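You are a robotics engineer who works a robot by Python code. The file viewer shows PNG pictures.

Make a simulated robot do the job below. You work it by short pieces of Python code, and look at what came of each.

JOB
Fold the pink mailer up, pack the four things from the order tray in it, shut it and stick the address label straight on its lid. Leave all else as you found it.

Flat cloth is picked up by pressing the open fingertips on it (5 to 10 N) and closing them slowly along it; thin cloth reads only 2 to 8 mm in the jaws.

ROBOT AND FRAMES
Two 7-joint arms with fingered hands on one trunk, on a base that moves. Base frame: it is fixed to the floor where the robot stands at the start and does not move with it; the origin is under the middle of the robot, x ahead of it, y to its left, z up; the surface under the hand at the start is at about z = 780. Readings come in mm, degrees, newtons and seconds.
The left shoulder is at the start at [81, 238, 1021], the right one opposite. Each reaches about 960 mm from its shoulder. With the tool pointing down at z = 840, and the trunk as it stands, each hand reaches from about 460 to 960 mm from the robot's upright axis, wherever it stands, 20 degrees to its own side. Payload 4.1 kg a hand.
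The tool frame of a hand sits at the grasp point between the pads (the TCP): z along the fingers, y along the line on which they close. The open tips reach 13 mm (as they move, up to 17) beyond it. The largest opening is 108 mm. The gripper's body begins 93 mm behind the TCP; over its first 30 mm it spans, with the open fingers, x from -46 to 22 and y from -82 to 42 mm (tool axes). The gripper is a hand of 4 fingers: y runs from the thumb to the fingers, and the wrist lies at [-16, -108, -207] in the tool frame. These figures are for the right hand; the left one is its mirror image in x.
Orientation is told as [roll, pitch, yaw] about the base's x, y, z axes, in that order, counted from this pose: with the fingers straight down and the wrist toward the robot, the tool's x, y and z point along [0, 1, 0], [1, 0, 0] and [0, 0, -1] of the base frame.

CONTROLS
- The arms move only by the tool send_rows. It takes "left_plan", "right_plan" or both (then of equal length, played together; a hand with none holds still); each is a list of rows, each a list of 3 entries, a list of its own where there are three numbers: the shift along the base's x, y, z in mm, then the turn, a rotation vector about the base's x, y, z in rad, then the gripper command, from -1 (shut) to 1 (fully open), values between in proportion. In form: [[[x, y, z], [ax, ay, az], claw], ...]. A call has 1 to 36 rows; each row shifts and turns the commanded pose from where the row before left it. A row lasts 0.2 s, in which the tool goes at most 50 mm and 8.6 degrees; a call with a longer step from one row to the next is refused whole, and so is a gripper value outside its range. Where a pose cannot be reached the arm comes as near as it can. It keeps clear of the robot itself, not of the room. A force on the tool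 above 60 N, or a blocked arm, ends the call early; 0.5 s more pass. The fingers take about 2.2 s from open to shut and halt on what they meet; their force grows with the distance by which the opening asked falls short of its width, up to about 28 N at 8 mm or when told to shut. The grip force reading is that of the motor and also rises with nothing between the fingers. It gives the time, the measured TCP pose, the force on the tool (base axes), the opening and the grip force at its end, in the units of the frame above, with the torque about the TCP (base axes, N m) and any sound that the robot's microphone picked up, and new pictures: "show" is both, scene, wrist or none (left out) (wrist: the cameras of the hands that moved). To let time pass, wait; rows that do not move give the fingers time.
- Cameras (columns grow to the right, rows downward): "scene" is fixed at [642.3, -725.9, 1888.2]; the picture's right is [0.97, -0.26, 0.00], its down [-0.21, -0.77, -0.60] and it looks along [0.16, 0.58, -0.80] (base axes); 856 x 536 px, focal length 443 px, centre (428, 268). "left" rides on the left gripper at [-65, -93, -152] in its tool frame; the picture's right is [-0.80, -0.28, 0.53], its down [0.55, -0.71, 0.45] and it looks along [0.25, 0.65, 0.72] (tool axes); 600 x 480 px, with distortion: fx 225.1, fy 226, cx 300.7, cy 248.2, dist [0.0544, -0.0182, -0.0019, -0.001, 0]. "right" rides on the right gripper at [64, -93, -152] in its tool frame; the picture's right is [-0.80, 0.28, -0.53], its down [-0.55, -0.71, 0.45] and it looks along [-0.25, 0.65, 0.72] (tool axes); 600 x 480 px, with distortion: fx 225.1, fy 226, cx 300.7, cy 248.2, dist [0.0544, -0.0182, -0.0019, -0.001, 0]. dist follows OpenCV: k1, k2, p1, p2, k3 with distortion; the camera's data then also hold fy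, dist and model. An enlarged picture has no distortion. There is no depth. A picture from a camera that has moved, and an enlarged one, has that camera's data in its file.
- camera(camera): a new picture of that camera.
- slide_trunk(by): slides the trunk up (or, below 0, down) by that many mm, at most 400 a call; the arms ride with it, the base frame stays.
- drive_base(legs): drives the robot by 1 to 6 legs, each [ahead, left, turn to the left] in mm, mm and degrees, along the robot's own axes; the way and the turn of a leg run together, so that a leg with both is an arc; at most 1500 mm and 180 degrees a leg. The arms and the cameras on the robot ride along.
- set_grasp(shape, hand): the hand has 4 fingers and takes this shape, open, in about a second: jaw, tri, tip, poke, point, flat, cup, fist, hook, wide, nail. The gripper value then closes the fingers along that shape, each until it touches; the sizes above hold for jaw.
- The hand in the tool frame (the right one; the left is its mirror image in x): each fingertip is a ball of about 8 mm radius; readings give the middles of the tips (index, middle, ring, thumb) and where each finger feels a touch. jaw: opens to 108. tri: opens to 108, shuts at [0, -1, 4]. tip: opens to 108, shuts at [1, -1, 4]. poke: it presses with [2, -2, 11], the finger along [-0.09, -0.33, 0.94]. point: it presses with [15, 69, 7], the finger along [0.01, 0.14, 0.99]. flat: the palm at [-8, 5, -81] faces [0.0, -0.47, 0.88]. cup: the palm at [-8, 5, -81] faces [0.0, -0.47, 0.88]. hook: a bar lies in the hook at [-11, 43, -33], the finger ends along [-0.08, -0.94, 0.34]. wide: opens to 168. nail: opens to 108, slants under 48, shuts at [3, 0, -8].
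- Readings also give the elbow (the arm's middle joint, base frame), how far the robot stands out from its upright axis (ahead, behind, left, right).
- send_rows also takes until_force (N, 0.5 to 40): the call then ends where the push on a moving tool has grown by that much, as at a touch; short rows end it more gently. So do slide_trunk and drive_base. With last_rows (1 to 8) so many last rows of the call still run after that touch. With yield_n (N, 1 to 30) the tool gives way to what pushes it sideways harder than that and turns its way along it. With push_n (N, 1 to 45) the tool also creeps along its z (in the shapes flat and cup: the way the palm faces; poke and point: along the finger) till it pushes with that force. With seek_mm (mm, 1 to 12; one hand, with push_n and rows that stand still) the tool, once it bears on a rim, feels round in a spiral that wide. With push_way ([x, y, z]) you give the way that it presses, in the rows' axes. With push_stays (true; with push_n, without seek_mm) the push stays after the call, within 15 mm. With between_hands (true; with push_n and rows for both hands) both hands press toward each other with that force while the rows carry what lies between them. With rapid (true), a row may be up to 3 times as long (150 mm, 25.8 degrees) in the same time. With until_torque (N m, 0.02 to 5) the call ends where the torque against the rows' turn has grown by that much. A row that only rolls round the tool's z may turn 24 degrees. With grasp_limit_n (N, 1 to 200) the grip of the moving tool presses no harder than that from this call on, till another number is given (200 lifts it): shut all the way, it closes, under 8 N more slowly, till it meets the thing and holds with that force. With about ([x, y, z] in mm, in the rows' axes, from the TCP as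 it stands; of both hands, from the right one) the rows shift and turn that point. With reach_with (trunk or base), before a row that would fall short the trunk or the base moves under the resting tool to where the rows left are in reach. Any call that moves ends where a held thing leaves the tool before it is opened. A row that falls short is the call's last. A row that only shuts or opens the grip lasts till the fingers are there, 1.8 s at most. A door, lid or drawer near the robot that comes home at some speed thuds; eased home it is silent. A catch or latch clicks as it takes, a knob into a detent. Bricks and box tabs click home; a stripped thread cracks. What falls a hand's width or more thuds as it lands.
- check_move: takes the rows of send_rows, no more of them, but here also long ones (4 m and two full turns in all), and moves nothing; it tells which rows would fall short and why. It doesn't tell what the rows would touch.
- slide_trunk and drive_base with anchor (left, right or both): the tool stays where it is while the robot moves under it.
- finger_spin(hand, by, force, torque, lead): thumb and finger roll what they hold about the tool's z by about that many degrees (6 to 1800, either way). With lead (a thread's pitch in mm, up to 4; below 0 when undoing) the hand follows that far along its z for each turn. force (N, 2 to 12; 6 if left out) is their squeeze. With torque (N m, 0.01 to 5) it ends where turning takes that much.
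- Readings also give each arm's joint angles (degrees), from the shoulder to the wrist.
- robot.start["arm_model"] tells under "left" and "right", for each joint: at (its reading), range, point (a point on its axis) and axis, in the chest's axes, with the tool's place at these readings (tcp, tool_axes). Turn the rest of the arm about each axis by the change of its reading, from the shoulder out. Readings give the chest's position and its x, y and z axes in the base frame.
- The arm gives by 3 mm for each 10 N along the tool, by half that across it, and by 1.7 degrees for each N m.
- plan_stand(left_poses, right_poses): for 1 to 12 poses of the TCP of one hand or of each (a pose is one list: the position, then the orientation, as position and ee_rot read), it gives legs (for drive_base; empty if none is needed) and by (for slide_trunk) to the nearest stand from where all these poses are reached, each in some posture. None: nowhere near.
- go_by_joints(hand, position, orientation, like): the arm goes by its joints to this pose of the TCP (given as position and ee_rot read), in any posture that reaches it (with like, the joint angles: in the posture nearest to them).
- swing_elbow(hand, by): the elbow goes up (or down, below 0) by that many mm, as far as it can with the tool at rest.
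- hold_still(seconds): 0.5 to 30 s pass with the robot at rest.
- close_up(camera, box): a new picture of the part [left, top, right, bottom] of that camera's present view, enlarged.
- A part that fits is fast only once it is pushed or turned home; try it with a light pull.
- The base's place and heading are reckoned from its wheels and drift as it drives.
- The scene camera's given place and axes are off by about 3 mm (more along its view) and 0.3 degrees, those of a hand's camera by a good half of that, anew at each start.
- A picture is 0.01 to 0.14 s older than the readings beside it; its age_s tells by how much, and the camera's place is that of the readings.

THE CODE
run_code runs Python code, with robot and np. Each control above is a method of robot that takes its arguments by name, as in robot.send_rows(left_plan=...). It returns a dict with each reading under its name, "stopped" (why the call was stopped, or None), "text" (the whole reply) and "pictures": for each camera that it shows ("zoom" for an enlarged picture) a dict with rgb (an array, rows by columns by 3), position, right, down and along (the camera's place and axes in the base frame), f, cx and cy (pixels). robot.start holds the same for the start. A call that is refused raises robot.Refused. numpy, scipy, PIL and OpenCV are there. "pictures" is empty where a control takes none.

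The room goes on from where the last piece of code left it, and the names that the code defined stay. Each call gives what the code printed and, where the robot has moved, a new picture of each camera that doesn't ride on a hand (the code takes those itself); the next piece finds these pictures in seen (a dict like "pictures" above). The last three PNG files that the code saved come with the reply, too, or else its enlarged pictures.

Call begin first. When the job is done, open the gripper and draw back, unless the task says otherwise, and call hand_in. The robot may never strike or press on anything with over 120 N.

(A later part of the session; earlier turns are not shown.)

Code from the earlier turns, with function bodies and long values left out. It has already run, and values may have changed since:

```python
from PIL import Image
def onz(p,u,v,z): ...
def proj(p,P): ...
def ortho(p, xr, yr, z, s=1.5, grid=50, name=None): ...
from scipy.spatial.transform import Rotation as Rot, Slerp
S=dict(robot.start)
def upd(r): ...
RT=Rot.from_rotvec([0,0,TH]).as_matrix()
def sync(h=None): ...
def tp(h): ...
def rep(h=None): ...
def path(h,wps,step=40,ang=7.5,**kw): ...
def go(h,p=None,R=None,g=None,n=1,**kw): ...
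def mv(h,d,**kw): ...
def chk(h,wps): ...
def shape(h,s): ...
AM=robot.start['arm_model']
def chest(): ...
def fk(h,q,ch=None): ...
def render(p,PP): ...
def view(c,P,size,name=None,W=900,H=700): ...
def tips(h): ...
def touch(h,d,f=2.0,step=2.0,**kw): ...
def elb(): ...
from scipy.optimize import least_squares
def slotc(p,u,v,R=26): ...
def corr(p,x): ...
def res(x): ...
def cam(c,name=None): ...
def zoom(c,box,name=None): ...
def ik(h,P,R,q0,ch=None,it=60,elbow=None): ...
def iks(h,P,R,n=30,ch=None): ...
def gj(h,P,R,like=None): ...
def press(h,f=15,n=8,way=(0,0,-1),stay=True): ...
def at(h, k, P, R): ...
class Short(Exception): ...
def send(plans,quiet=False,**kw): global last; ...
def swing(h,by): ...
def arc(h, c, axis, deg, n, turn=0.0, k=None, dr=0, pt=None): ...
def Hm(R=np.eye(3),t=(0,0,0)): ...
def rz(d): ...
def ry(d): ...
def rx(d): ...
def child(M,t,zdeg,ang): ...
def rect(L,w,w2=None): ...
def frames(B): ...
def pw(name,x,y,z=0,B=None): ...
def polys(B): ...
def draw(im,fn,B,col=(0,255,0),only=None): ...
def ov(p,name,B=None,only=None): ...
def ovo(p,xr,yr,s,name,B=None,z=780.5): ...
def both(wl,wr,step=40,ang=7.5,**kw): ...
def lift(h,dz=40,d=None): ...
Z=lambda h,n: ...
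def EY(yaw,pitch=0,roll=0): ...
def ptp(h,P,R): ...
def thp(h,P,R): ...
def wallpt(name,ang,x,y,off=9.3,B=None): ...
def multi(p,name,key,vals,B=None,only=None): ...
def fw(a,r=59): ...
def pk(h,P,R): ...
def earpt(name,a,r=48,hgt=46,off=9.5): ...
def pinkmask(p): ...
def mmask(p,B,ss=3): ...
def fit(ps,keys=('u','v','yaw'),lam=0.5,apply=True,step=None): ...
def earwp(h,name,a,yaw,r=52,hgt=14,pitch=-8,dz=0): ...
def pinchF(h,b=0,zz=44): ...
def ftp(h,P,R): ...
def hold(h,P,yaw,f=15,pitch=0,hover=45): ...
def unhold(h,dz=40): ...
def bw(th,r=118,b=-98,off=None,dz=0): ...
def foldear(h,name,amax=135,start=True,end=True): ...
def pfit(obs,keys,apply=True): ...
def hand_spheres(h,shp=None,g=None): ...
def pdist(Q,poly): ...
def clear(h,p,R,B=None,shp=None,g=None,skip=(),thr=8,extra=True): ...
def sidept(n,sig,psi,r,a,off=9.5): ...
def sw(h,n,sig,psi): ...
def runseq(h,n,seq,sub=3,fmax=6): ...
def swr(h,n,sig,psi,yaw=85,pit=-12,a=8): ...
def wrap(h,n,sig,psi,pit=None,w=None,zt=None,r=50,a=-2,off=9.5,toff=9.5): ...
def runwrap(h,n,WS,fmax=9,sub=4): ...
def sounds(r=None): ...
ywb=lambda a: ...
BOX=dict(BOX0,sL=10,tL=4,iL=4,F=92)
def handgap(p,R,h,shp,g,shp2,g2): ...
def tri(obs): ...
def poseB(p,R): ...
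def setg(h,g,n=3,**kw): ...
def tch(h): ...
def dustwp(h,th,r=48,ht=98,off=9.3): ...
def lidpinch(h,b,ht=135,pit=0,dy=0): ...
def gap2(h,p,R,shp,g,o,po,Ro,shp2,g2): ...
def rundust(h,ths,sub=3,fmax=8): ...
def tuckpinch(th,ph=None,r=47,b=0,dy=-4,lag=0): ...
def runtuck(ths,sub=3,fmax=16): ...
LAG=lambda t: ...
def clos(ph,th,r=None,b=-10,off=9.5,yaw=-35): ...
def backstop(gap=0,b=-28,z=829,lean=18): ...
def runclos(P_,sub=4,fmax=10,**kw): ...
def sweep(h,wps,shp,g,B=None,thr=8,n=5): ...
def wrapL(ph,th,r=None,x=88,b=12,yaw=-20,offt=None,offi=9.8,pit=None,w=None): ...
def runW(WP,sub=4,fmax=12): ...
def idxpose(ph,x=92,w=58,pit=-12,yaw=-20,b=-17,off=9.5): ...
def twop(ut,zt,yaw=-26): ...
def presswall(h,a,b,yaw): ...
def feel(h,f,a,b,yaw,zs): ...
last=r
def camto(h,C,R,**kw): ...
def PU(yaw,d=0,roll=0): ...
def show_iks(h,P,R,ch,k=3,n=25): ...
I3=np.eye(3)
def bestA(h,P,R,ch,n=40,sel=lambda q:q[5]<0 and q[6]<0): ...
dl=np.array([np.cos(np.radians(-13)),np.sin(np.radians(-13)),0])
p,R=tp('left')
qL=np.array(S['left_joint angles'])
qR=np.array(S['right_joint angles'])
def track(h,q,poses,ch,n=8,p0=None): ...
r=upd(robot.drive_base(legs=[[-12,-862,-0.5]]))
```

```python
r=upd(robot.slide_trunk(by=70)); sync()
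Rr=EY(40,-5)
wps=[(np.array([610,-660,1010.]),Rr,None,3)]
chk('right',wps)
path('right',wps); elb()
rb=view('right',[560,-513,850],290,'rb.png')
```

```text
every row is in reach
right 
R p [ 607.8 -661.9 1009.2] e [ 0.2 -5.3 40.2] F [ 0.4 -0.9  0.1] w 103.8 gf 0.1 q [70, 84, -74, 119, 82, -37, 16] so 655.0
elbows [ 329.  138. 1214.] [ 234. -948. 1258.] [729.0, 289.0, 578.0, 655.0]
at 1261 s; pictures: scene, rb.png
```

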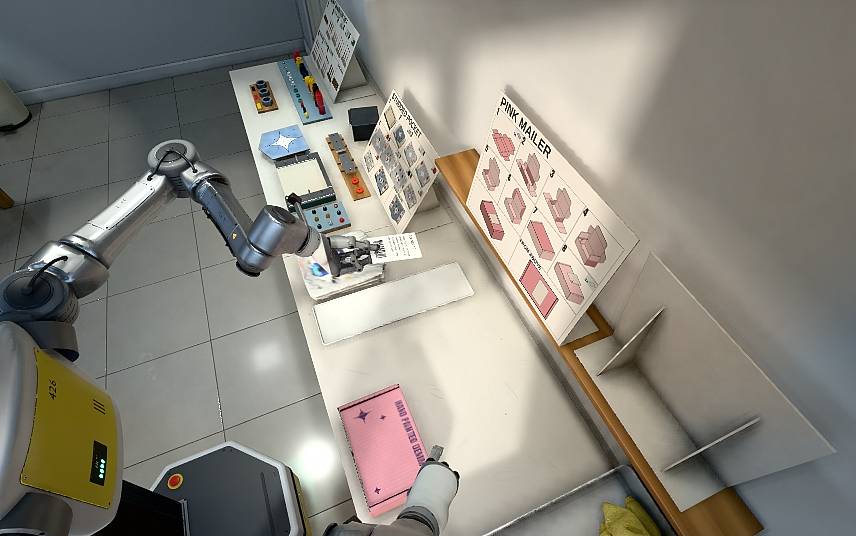

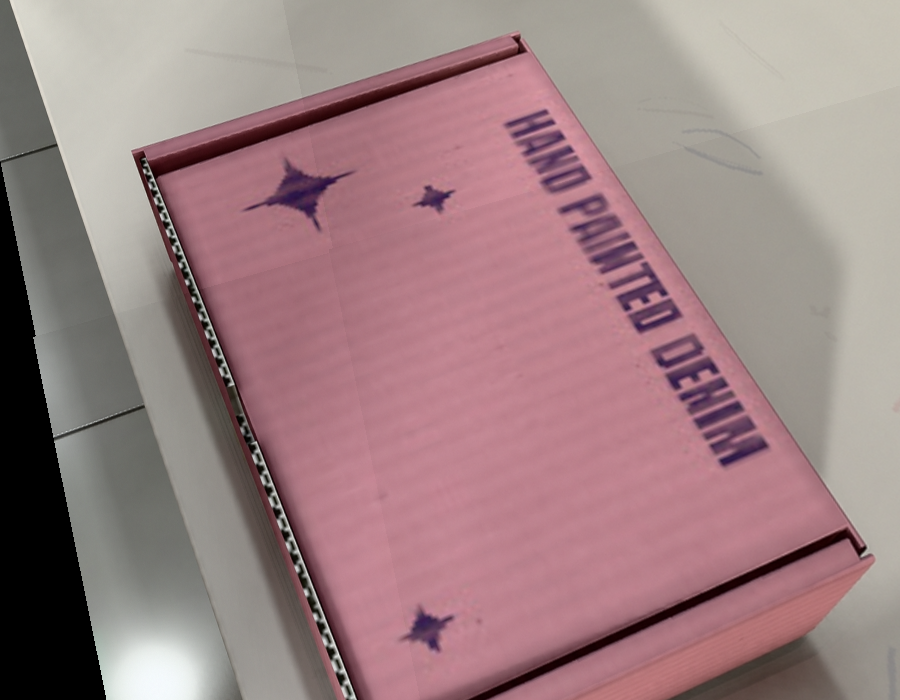

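```python
fR=pfit([(rb,'sL',70,77,133,151),(rb,'sL',70,-77,521,34),(rb,'sR',70,77,873,558)],['u','v','yaw'])
ortho(rb,(470,650),(-650,-380),849,s=3.5,grid=20,name='o.png')
zp=zoom('scene',[512,252,568,324],'zp.png')
```

```text
{'u': 565.9, 'v': -508.9, 'yaw': -0.2} res mm [ 0.9  0.9  0.   0.1 -0.9 -0.5]
at 1261 s; pictures: o.png, zp.png
```

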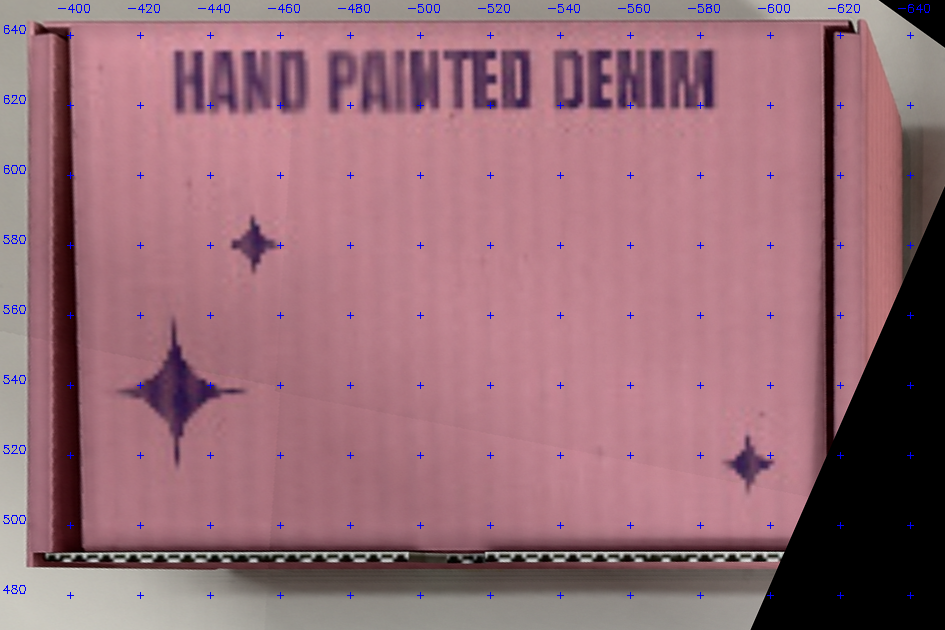

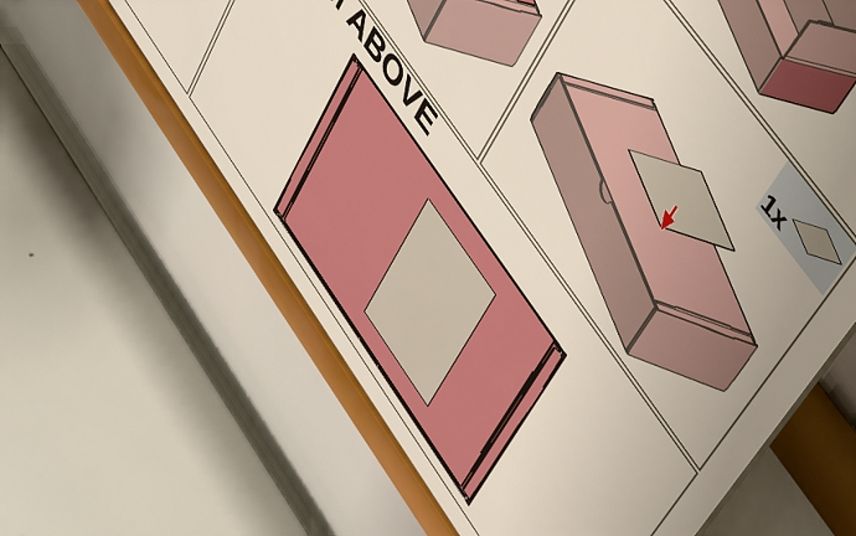

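```python
import cv2
H=cv2.getPerspectiveTransform(np.float32([[354,54],[566,355],[469,503],[274,209]]),np.float32([[78,118.5],[78,-118.5],[-78,-118.5],[-78,118.5]]))
print(cv2.perspectiveTransform(np.float32([[[428,199],[496,295],[428,406],[365,311]]]),H))
go('left',[560,-330,1010],PU(0,18),step=20)
p,R=tp('left')
ll=view('left',p+R@[0,0,50],150,'ll.png')
lr=view('right',p+R@[0,0,50],200,'lr.png')
ls=view('scene',p+R@[0,0,50],200,'ls.png')
```

```text
[[[ 56.45  17.95]
  [ 57.19 -57.7 ]
  [-58.06 -57.86]
  [-57.65  17.44]]]
L p [ 558.7 -327.2 1010.6] e [   0.4   72.2 -179.7] F [ 0.7  0.3 -0.8] w 0.1 gf 12.1 q [74, 38, -76, 134, 44, -100, -75] so 656.0
    left_touch: [[-8.9, -1.4, 4.3], [9.7, -0.8, 3.3], -, [-1.4, -0.9, 4.0]]
at 1264 s; pictures: scene, ll.png, lr.png, ls.png
```

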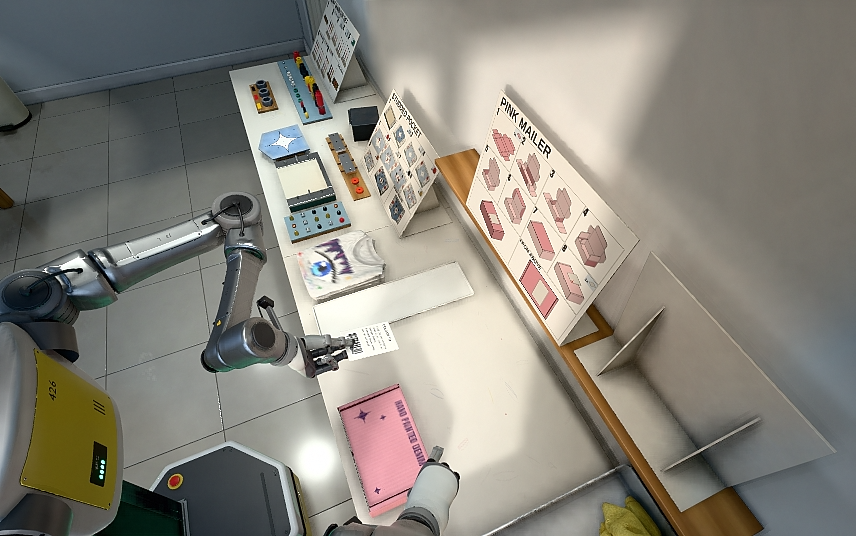

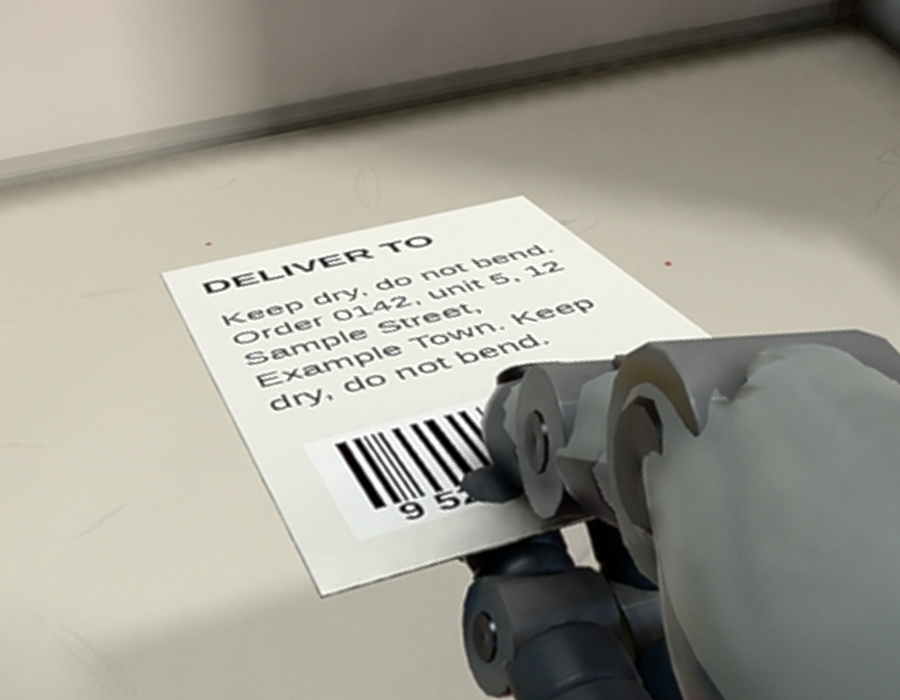

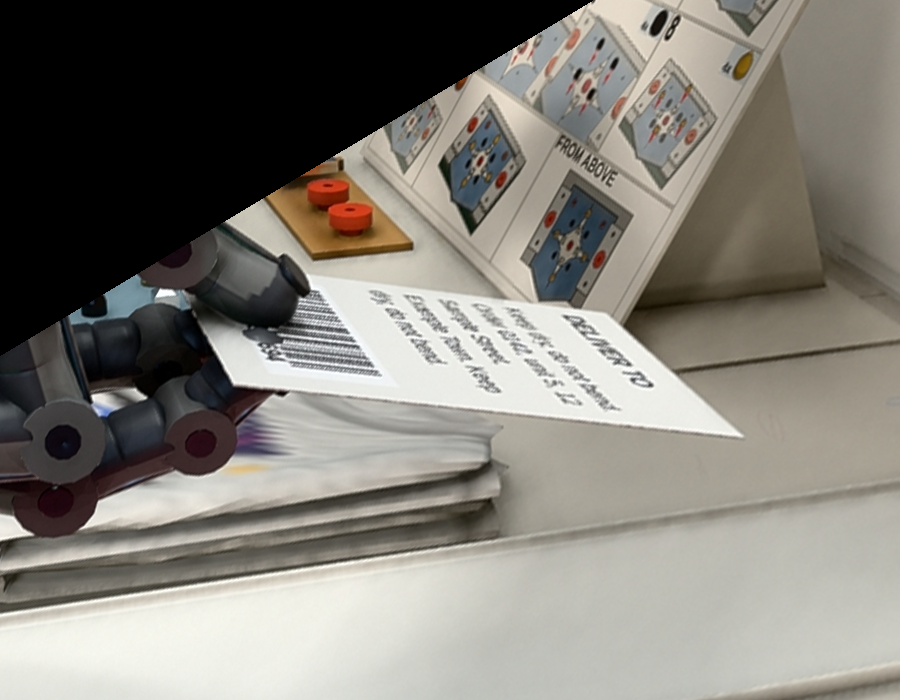

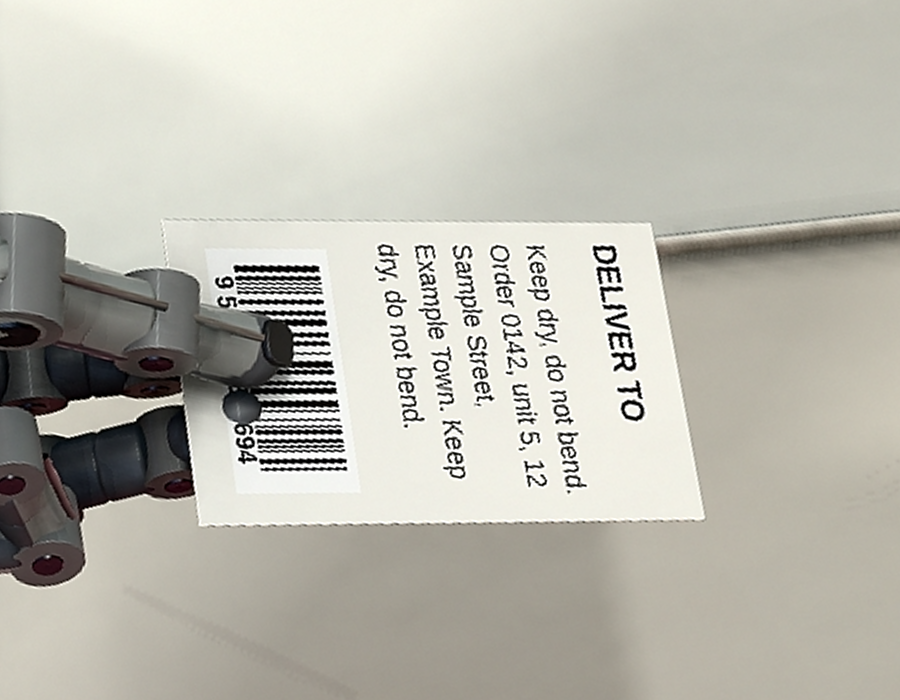

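```python
LC={'FL':[-57,38,0],'BL':[57,38,0],'BR':[57,-38,0],'FR':[-57,-38,0]}
def lfit(obs,x0):
    def res(x):
        Rl=Rot.from_euler('xyz',x[3:],degrees=True).as_matrix(); r=[]
        for p,k,u,v in obs:
            P=x[:3]+Rl@np.array(LC[k],float); d=np.linalg.norm(P-p['position'])
            r+=list((proj(p,P)-[u,v])*d/p['f'])
        return np.r_[r,0.005*(x-x0)]
    s=least_squares(res,np.array(x0,float)); print(s.x.round(1),'res',s.fun[:-6].round(1)); return s.x[:3],Rot.from_euler('xyz',s.x[3:],degrees=True).as_matrix()
p,R=tp('left'); x0=np.r_[p+R@[0,0,48],0,12,0]
oL=[(ll,'FL',321,596),(ll,'BL',162,272),(ll,'BR',523,196)]; oR=[(lr,'BL',609,312),(lr,'BR',743,436),(lr,'FR',234,386)]
oS=[(ls,'FL',162,220),(ls,'BL',652,224),(ls,'BR',705,519),(ls,'FR',200,525)]
for o in (oL,oR,oS,oL+oR):
    c,Rl=lfit(o,x0); print('   in tool',(R.T@(c-p)).round(1))
LT=(R.T@(c-p),R.T@Rl)
print(p, tips('left'))
```

```text
[ 606.1 -326.9  997.     0.3   13.7   -0.6] res [ 0.  0. -0. -0.  0.  0.]
   in tool [-0.4 -1.5 49.2]
[ 606.4 -324.6  995.7    0.3   13.6   -0.8] res [-0. -0.  0.  0. -0. -0.]
   in tool [-2.7 -0.3 49.9]
[ 601.7 -333.4  998.7   -0.1   13.8   -0.5] res [ 0.1  0.  -0.1 -0.1  0.1  0.1 -0.1 -0. ]
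   in tool [ 6.1 -1.8 44.6]
[ 605.7 -326.8  997.     0.5   13.8   -0.6] res [ 0.1  0.2  0.   0.2  0.1  0.4  0.1 -0.4  0.5 -0.  -0.1 -0.2]
   in tool [-0.5 -1.4 48.9]
[ 558.73 -327.2  1010.6 ] [[ 561.65 -318.11 1005.55]
 [ 559.69 -337.71 1005.16]
 [ 492.81 -354.85 1037.38]
 [ 563.69 -326.79 1016.57]]
at 1264 s; pictures: none, as the robot has not moved
```

```python
BOX.update(u=565,v=-507,yaw=-0.1)
def labpose(far,th,yaw=-0.1,roll=0):
    Rl=Rot.from_euler('xyz',[roll,th,yaw],degrees=True).as_matrix()
    c=np.array(far,float)-Rl@[57,0,0]; R=Rl@LT[1].T
    return c-R@LT[0],R
FAR=np.array([622,-527,851.0])
for th in (12,14,16,18,20):
    p,R=labpose(FAR,th); print(th,p.round(1),clear('left',p,R,shp='tri',g=-1,thr=12),clear('left',p,R,shp='tri',g=-0.8,thr=12))
pL,RL=labpose(FAR,16)
for yw in (40,50,60):
    Rr=EY(yw,-5); pr=ptp('right',FAR+[-7,0,10],Rr)
    print(yw,gap2('left',pL,RL,'tri',-1,'right',pr,Rr,'point',1),clear('right',pr,Rr,thr=15))
Rr=EY(40,-5); print(gap2('left',pL+[0,0,40],RL,'tri',-1,'right',*tp('right'),'point',1))
chk('left',[(pL+[0,60,90],RL,None),(pL+[0,0,40],RL,None),(pL,RL,None),(pL+[-45,0,10],RL,None)]);
```

```text
12 [ 518.9 -527.7  875. ] ['F-mid -0', 'lid-idx 3', 'tuck-idx 3'] ['F-idx -4', 'lid-idx -1', 'tuck-idx -1']
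14 [ 519.8 -527.7  878.6] ['F-idx 3', 'lid-idx 7', 'tuck-idx 7'] ['F-idx -1', 'lid-idx 3', 'tuck-idx 3']
16 [ 520.8 -527.7  882.2] ['F-idx 7', 'lid-idx 11', 'tuck-idx 12'] ['F-idx 4', 'lid-idx 7', 'tuck-idx 8']
18 [ 522.  -527.7  885.7] ['F-idx 11'] ['F-idx 8', 'lid-idx 12']
20 [ 523.3 -527.7  889.1] [] []
40 (21, 'wrist', 'cam') ['lid-idxtip 2']
50 (51, 'wrist', 'cam') ['lid-idxtip 2']
60 (62, 'thumbtip', 'thumb') ['lid-idxtip 2']
(123, 'wrist', 'cam')
every row is in reach
left
at 1264 s; pictures: scene
```

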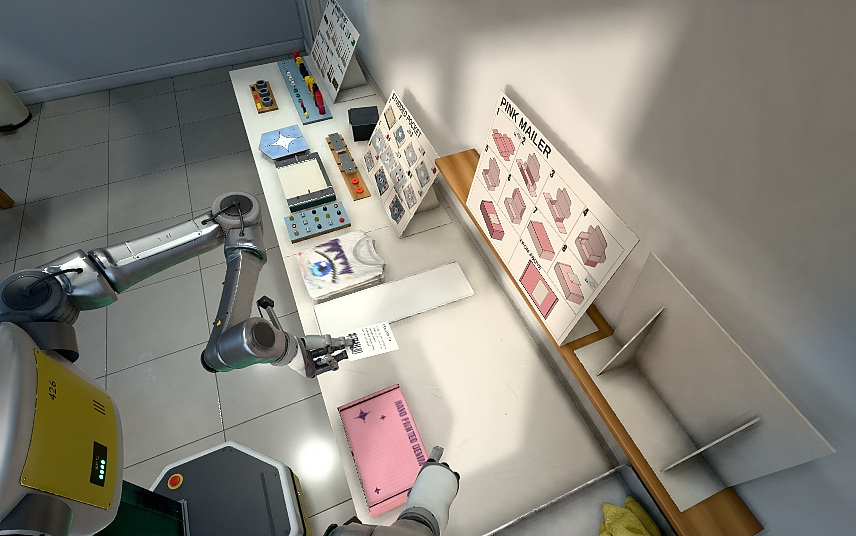

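```python
Rr=EY(58,-5)
go('right',ptp('right',[645,-590,935],Rr),Rr,step=15); elb()
pL,RL=labpose(FAR,17)
print(gap2('left',pL+[0,0,12],RL,'tri',-1,'right',*tp('right'),'point',1))
path('left',[(pL+[0,60,80],RL,None),(pL+[0,0,40],RL,None)],step=20,quiet=True)
go('left',pL+[0,0,12],RL,step=6); mv('left',[0,0,0],n=2); elb()
ll=view('left',[575,-505,855],250,'ll.png')
lr=view('right',[565,-515,855],290,'lr.png')
ls=view('scene',[560,-515,855],300,'ls.png')
```

```text
R p [ 620.8 -654.4  931.1] e [ 0.2 -4.9 58.2] F [-0.1 -0.6  0.7] w 103.8 gf 0.1 q [66, 76, -73, 107, 104, -37, -21] so 636.0
elbows [ 413.   -2. 1148.] [ 271. -928. 1216.] [705.0, 289.0, 434.0, 636.0]
(118, 'thumbtip', 'idxtip')
L p [ 520.9 -529.8  896. ] e [   1.5   68.9 -178.1] F [-0.3 -1.1  0. ] w 0.1 gf 12.0 q [80, 7, -90, 106, 44, -93, -62] so 637.0
    left_touch: [[-9.6, -1.3, 3.3], [9.8, -0.5, 2.7], -, [-0.3, -1.7, 4.1]]
L p [ 522.3 -528.3  895.3] e [   1.5   68.9 -178. ] F [ 0.4 -0.4 -0.2] w 0.1 gf 12.1 q [80, 7, -90, 106, 44, -93, -62] so 637.0
    left_touch: [[-8.5, -0.8, 4.2], [10.4, 0.3, 3.5], -, [-1.1, -1.6, 5.1]]
elbows [ 427. -208. 1115.] [ 273. -928. 1219.] [705.0, 289.0, 310.0, 637.0]
at 1271 s; pictures: scene, ll.png, lr.png, ls.png
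```

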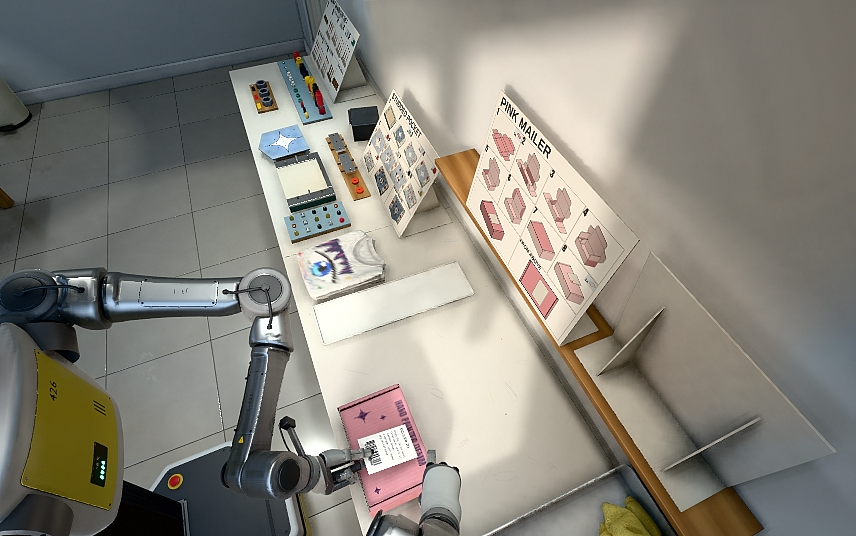

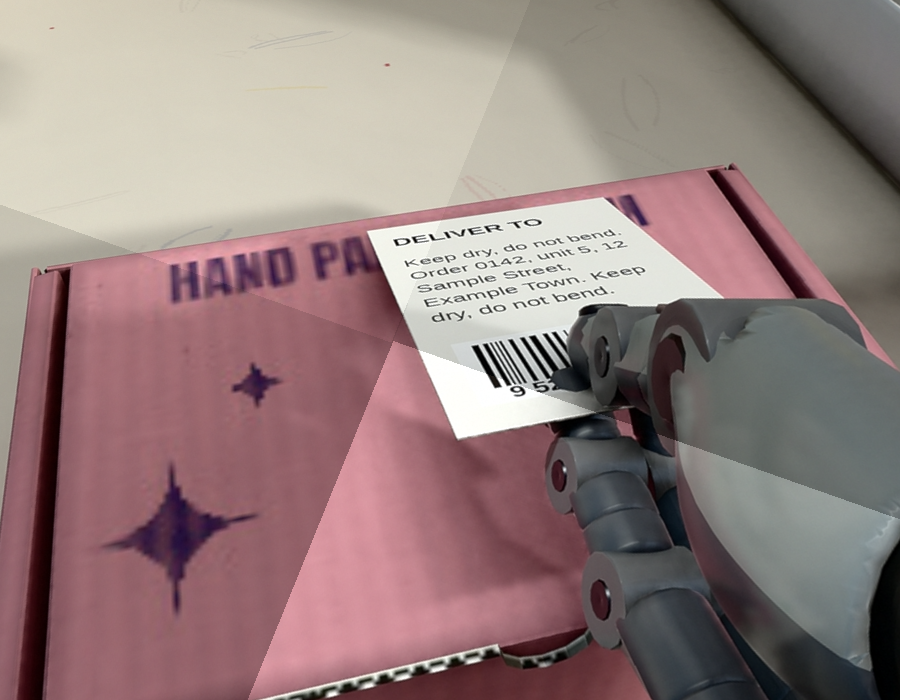

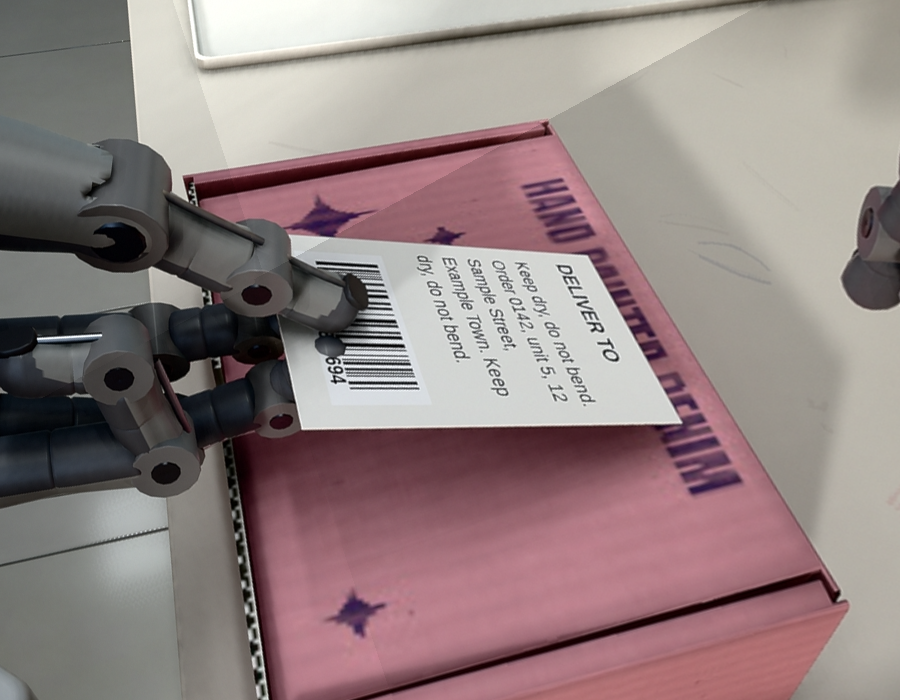

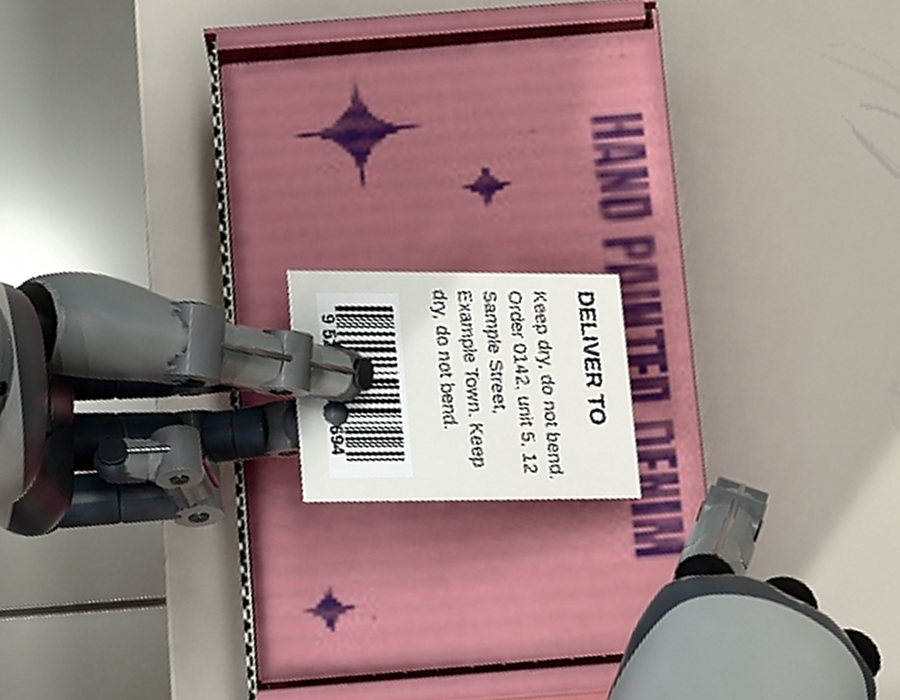

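```python
x0=np.r_[567,-527,878,0,17,0]
print('left'); c,Rl=lfit([(ll,'FL',457,439),(ll,'BL',367,231),(ll,'BR',607,197)],x0); print(' far',(c+Rl@[57,0,0]).round(1))
fL=pfit([(ll,'sL',70,-77,35,268),(ll,'sR',70,77,733,165)],['u','v','yaw'],False)
print('right'); c,Rl=lfit([(lr,'BL',587,255),(lr,'BR',682,423),(lr,'FR',301,428)],x0); print(' far',(c+Rl@[57,0,0]).round(1))
fR=pfit([(lr,'sL',70,77,185,176),(lr,'sL',70,-77,548,120),(lr,'sR',70,77,847,603)],['u','v','yaw'],False)
print('scene'); c,Rl=lfit([(ls,'FL',287,270),(ls,'BL',618,274),(ls,'BR',641,498),(ls,'FR',303,500)],x0); print(' far',(c+Rl@[57,0,0]).round(1))
fS=pfit([(ls,'sL',70,77,204,31),(ls,'sL',70,-77,656,3)],['u','v','yaw'],False)
a,b=onz(ls,663,60,851.5),onz(ls,705,480,851.5); print('hinge',a,b,np.degrees(np.arctan2(*(a-b)[[0,1]])))
a,b=onz(ls,618,274,861),onz(ls,641,498,861); print('label far',a,b,np.degrees(np.arctan2(*(a-b)[[0,1]])))
```

```text
left
[ 563.6 -528.2  883.8    0.8   18.3    0.2] res [-0.  0.  0. -0. -0.  0.]
 far [ 617.7 -528.   865.9]
{'u': 565.2, 'v': -505.9, 'yaw': -0.4} res mm [ 0.8  0.1 -0.8  0.7]
right
[ 567.  -528.7  878.7    0.9   18.1    0.7] res [ 0.  0. -0. -0.  0.  0.]
 far [ 621.2 -528.   861. ]
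{'u': 565.5, 'v': -509.1, 'yaw': -0.1} res mm [-0.7 -0.   0.7 -0.4  0.   0. ]
scene
[ 563.3 -535.2  884.4    0.5   17.8    0.4] res [-0.1 -0.1  0.1  0.2 -0.1 -0.2  0.1  0.1]
 far [ 617.6 -534.9  867. ]
{'u': 561.2, 'v': -511.3, 'yaw': -0.6} res mm [ 1.1 -0.1 -1.1  0.1]
hinge [ 640.97 -416.48  851.5 ] [ 640.69 -565.09  851.5 ] 0.11036707725222165
label far [ 617.79 -494.75  861.  ] [ 618.27 -571.72  861.  ] -0.35606893258727457
at 1271 s; pictures: none, as the robot has not moved
```

```python
pL,RL=labpose(FAR+[1.5,1.5,0],16.3,yaw=-0.6,roll=-0.6)
go('left',pL+[0,0,8],RL,n=3,quiet=True)
def labshot():
    z=zoom('left',[290,255,400,355]); return z['rgb']
ims=[]
for dz in (6,3,1,-1):
    go('left',pL+[0,0,dz],RL,n=2,quiet=True); mv('left',[0,0,0],n=1)
    lr=view('right',[610,-555,853],70,None,W=450,H=350); ims.append(lr['rgb'])
Image.fromarray(np.vstack([np.hstack(ims[:2]),np.hstack(ims[2:])])).save('m.png')
lr=view('right',[565,-515,855],290,'lr.png')
ll=view('left',[575,-505,855],250,'ll.png')
```

```text
L p [ 522.2 -527.   889.1] e [   3.9   69.7 -176.3] F [-1.3  0.2  0. ] w 0.1 gf 12.0 q [79, 8, -91, 106, 42, -92, -61] so 637.0
    left_touch: [[-9.6, -1.1, 4.1], [9.9, -1.5, 3.4], -, [-0.4, -1.4, 3.0]]
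L p [ 521.8 -524.1  885.9] e [   3.9   69.7 -176.3] F [ 0.5  0.3 -0.9] w 0.1 gf 11.6 q [79, 8, -92, 106, 42, -92, -61] so 637.0
    left_touch: [[-8.2, -0.6, 4.0], [10.6, -1.1, 2.7], -, [-1.1, -1.1, 3.6]]
L p [ 521.8 -525.2  884.8] e [   3.9   69.7 -176.3] F [-0.4 -0.1 -0.1] w 0.1 gf 11.8 q [78, 8, -92, 106, 42, -92, -61] so 637.0
    left_touch: [[-8.9, -0.9, 4.3], [9.5, 0.1, 3.2], -, [-1.0, -1.7, 3.7]]
L p [ 522.  -525.2  883.1] e [   3.9   69.7 -176.3] F [-0.1  0.2 -0.3] w 0.1 gf 12.4 q [78, 8, -92, 106, 41, -92, -61] so 637.0
    left_touch: [[-9.7, -1.4, 3.9], [9.0, -0.6, 3.0], -, [-1.1, -2.0, 3.2]]
at 1279 s; pictures: scene, m.png, lr.png, ll.png
```

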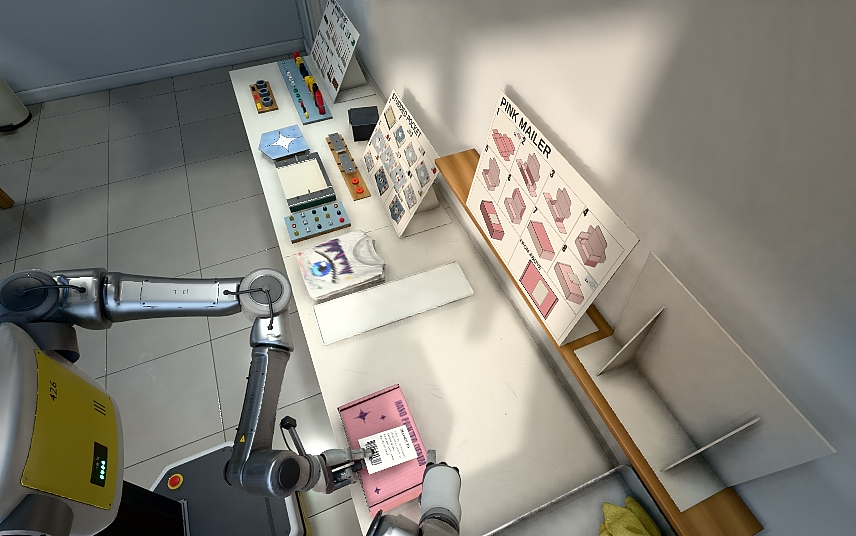

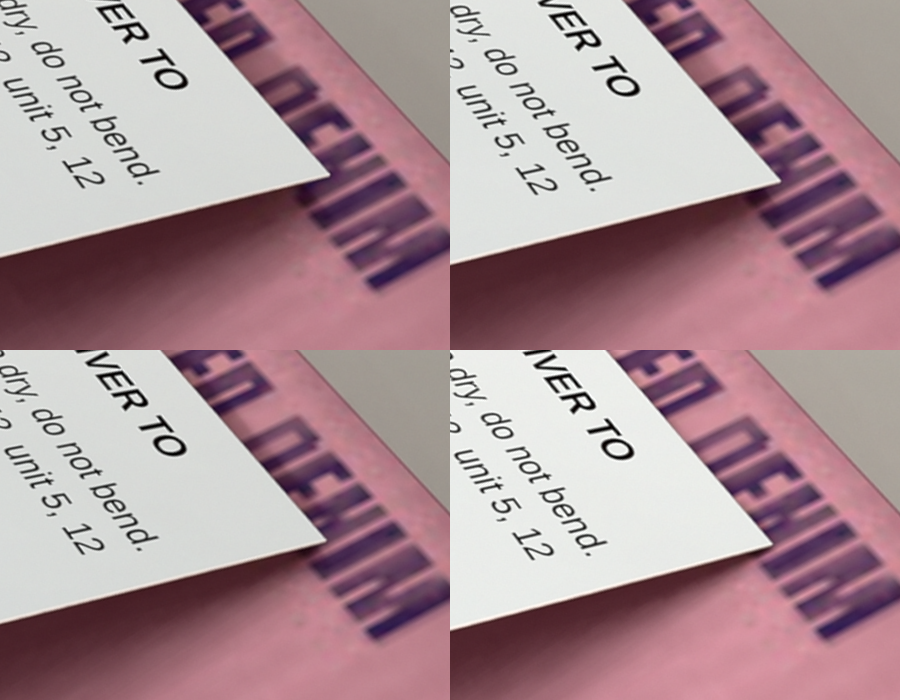

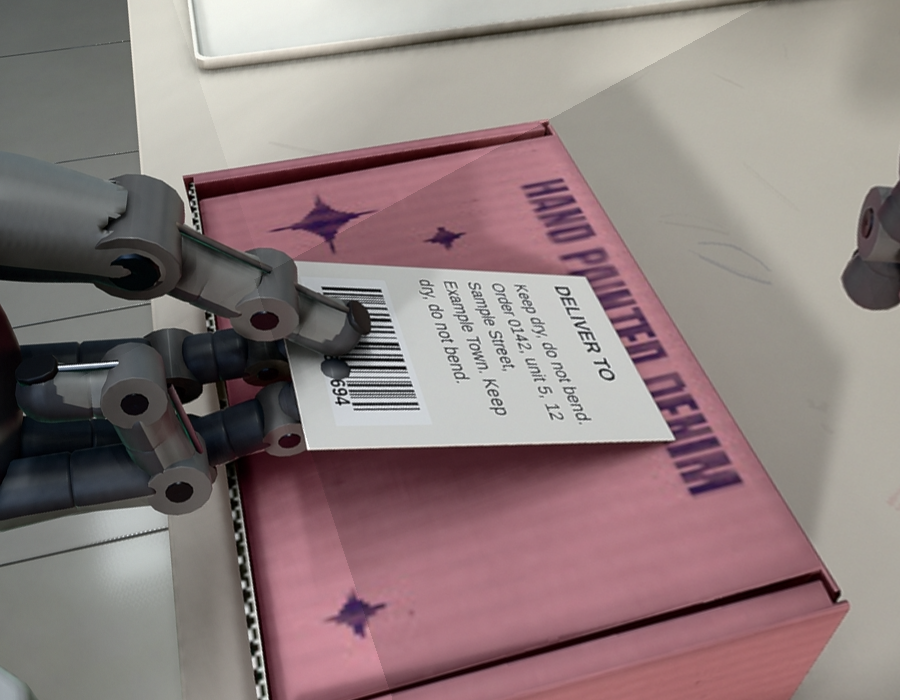

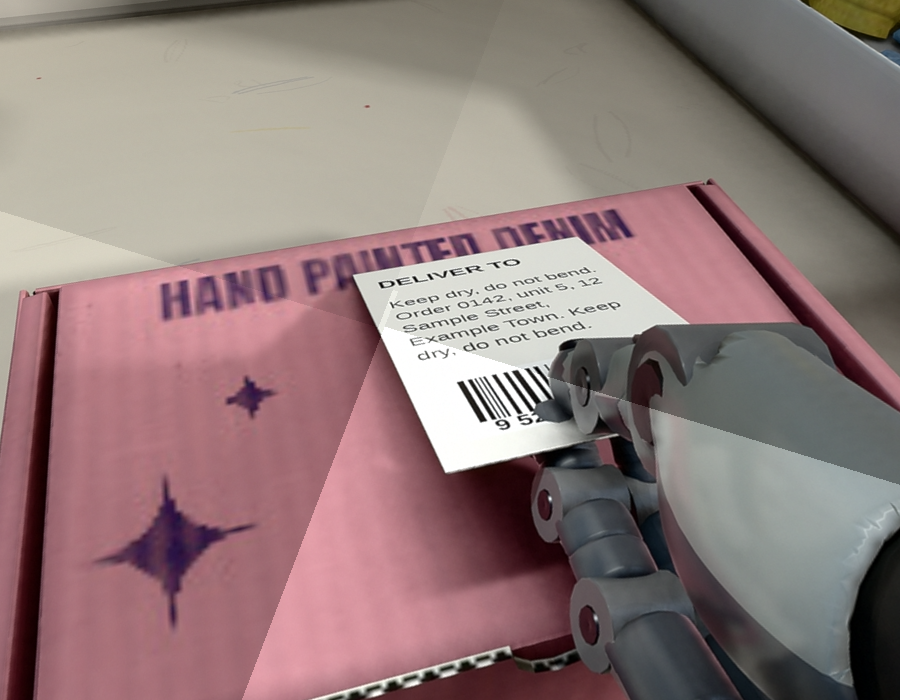

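```python
x0=np.r_[567,-527,866,0,17,0]
c,Rl=lfit([(ll,'FL',445,472),(ll,'BL',353,274),(ll,'BR',579,237),(lr,'BL',584,276),(lr,'BR',674,440),(lr,'FR',308,449)],x0); print(' far',(c+Rl@[57,0,0]).round(1))
print(onz(lr,584,276,851.5),onz(lr,674,440,851.5))
go('left',pL+[0,0,-2.5],RL,n=2,quiet=True); mv('left',[0,0,0],n=1)
Rr=EY(58,-5)
fm=(onz(lr,584,276,852)+onz(lr,674,440,852))/2; print(fm)
PIN=np.array([fm[0]-5.5,fm[1],861.0])
path('right',[(ptp('right',PIN+[0,0,45],Rr),Rr,None),(ptp('right',PIN+[0,0,10],Rr),Rr,None,3)],step=15); mv('right',[0,0,0],n=2,quiet=True)
print(tips('right')[0], PIN)
lr=view('right',[585,-527,855],170,'lr.png')
ll=view('left',[600,-520,855],150,'ll.png')
ls=view('scene',[570,-525,855],200,'ls.png')
```

```text
[ 568.2 -524.9  865.2    0.2   16.7   -0.3] res [ 0.4 -0.1  0.5  0.4 -0.7  0.1  0.7 -0.1  0.1 -0.2 -0.7 -0.1]
 far [ 622.8 -525.2  848.8]
[ 621.03 -489.73  851.5 ] [ 620.99 -565.26  851.5 ]
L p [ 523.7 -526.   881. ] e [   3.7   69.6 -176.2] F [0.1 0.9 1.5] w 0.1 gf 11.4 q [78, 8, -92, 106, 41, -92, -61] so 637.0
    left_touch: [[-8.9, -1.7, 3.7], [8.9, -1.0, 3.9], -, [-0.7, -1.1, 3.3]]
[ 620.76 -527.91  852.  ]
R p [ 591.  -593.7  866.2] e [ 0.3 -4.9 58.2] F [ 0.2 -0.1  0. ] w 103.8 gf 0.1 q [63, 71, -80, 114, 80, -28, -1] so 626.0
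[ 613.22 -529.18  872.57] [ 615.26 -527.91  861.  ]
at 1284 s; pictures: scene, lr.png, ll.png, ls.png
```

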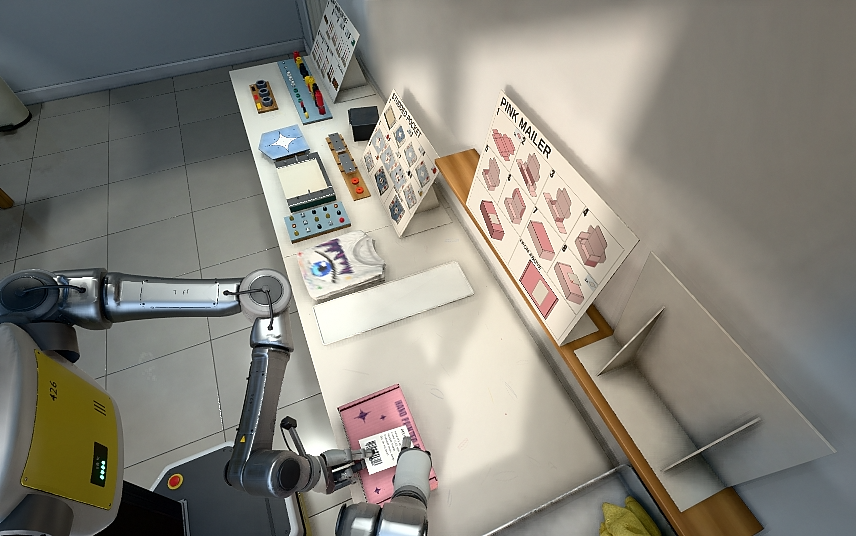

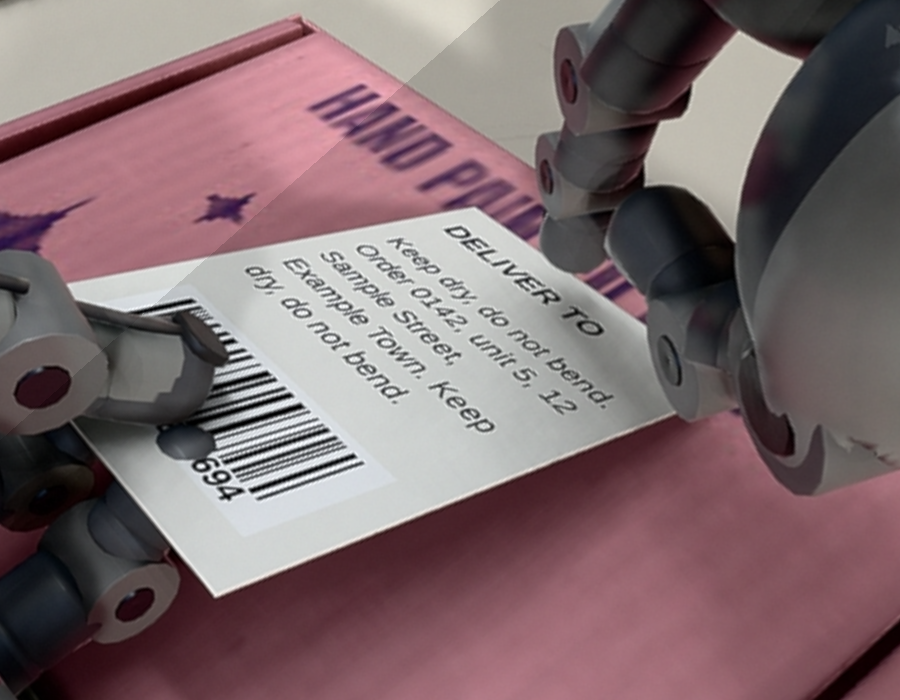

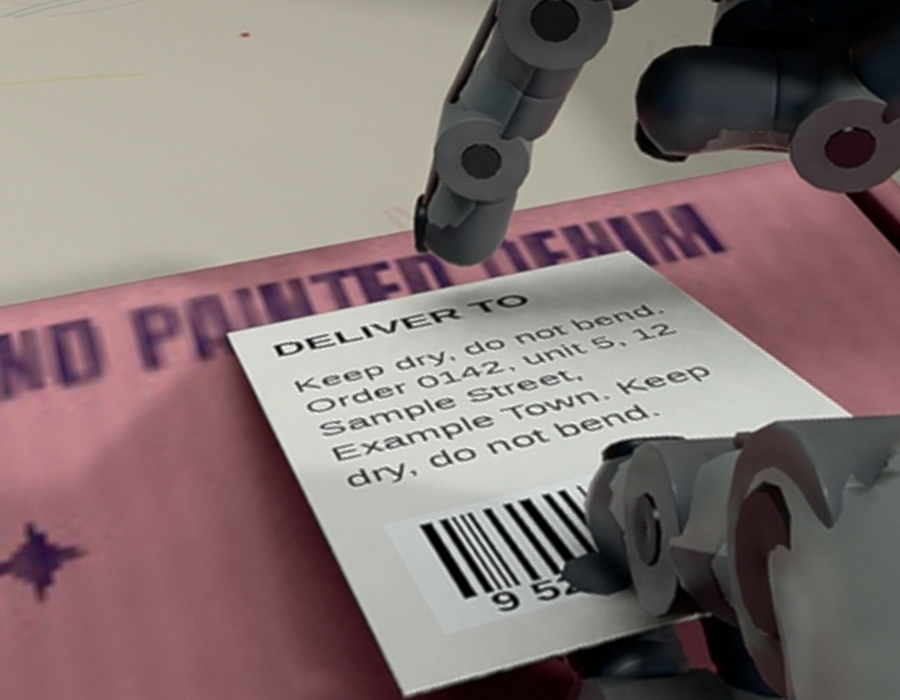

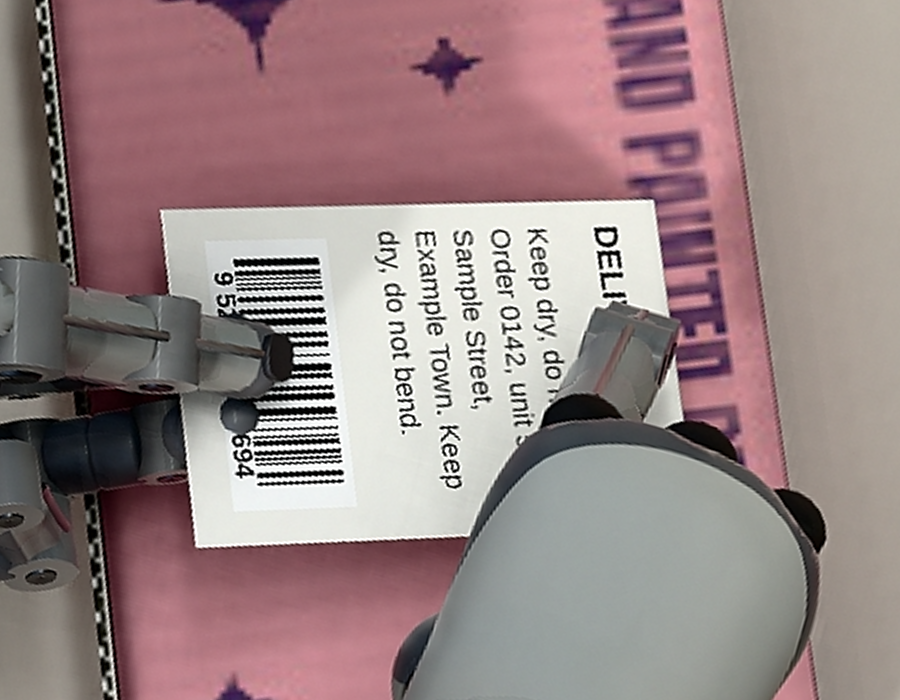

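```python
def mf(h,r): return (RT.T@np.array(r.get(h+'_mean force',r[h+'_contact_force']))).round(2)
print([k for k in last if 'mean' in k])
for z in (865,863,861.5,860,858.5,857):
    P=np.array([PIN[0]+1,PIN[1]+1,z]); r=path('right',[(ptp('right',P,Rr),Rr,None,1),(None,None,None,3)],quiet=True)
    F=mf('right',r); print(z,tips('right')[0].round(1),F,tch('right'),r.get('heard'),[k for k in r if 'mean' in k])
    if F[2]>1.0 and tch('right'): break
lr=view('right',[585,-527,855],170,'lr.png')
ll=view('left',[600,-520,855],150,'ll.png')
```

```text
['left_mean force', 'right_mean force']
865 [ 614.2 -526.1  866.8] [ 0.05  0.14 -0.18] [] None ['left_mean force', 'right_mean force']
863 [ 614.2 -525.9  865.2] [-0.04  0.06 -0.02] [] None ['left_mean force', 'right_mean force']
861.5 [ 615.3 -525.8  862.5] [ 0.15 -0.19  0.04] [] None ['left_mean force', 'right_mean force']
860 [ 614.6 -527.3  861.8] [ 0.41 -0.23  0.36] [] None ['left_mean force', 'right_mean force']
858.5 [ 614.3 -526.5  860.2] [ 0.31 -0.32  0.97] ['right_touch: [[17.3, 66.0, 6.2], -, -, -]'] None ['left_mean force', 'right_mean force']
857 [ 616.9 -524.5  860.7] [ 0.01 -0.89  2.41] ['right_touch: [[17.4, 68.4, 4.8], -, -, -]'] None ['left_mean force', 'right_mean force']
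at 1291 s; pictures: scene, lr.png, ll.png
```

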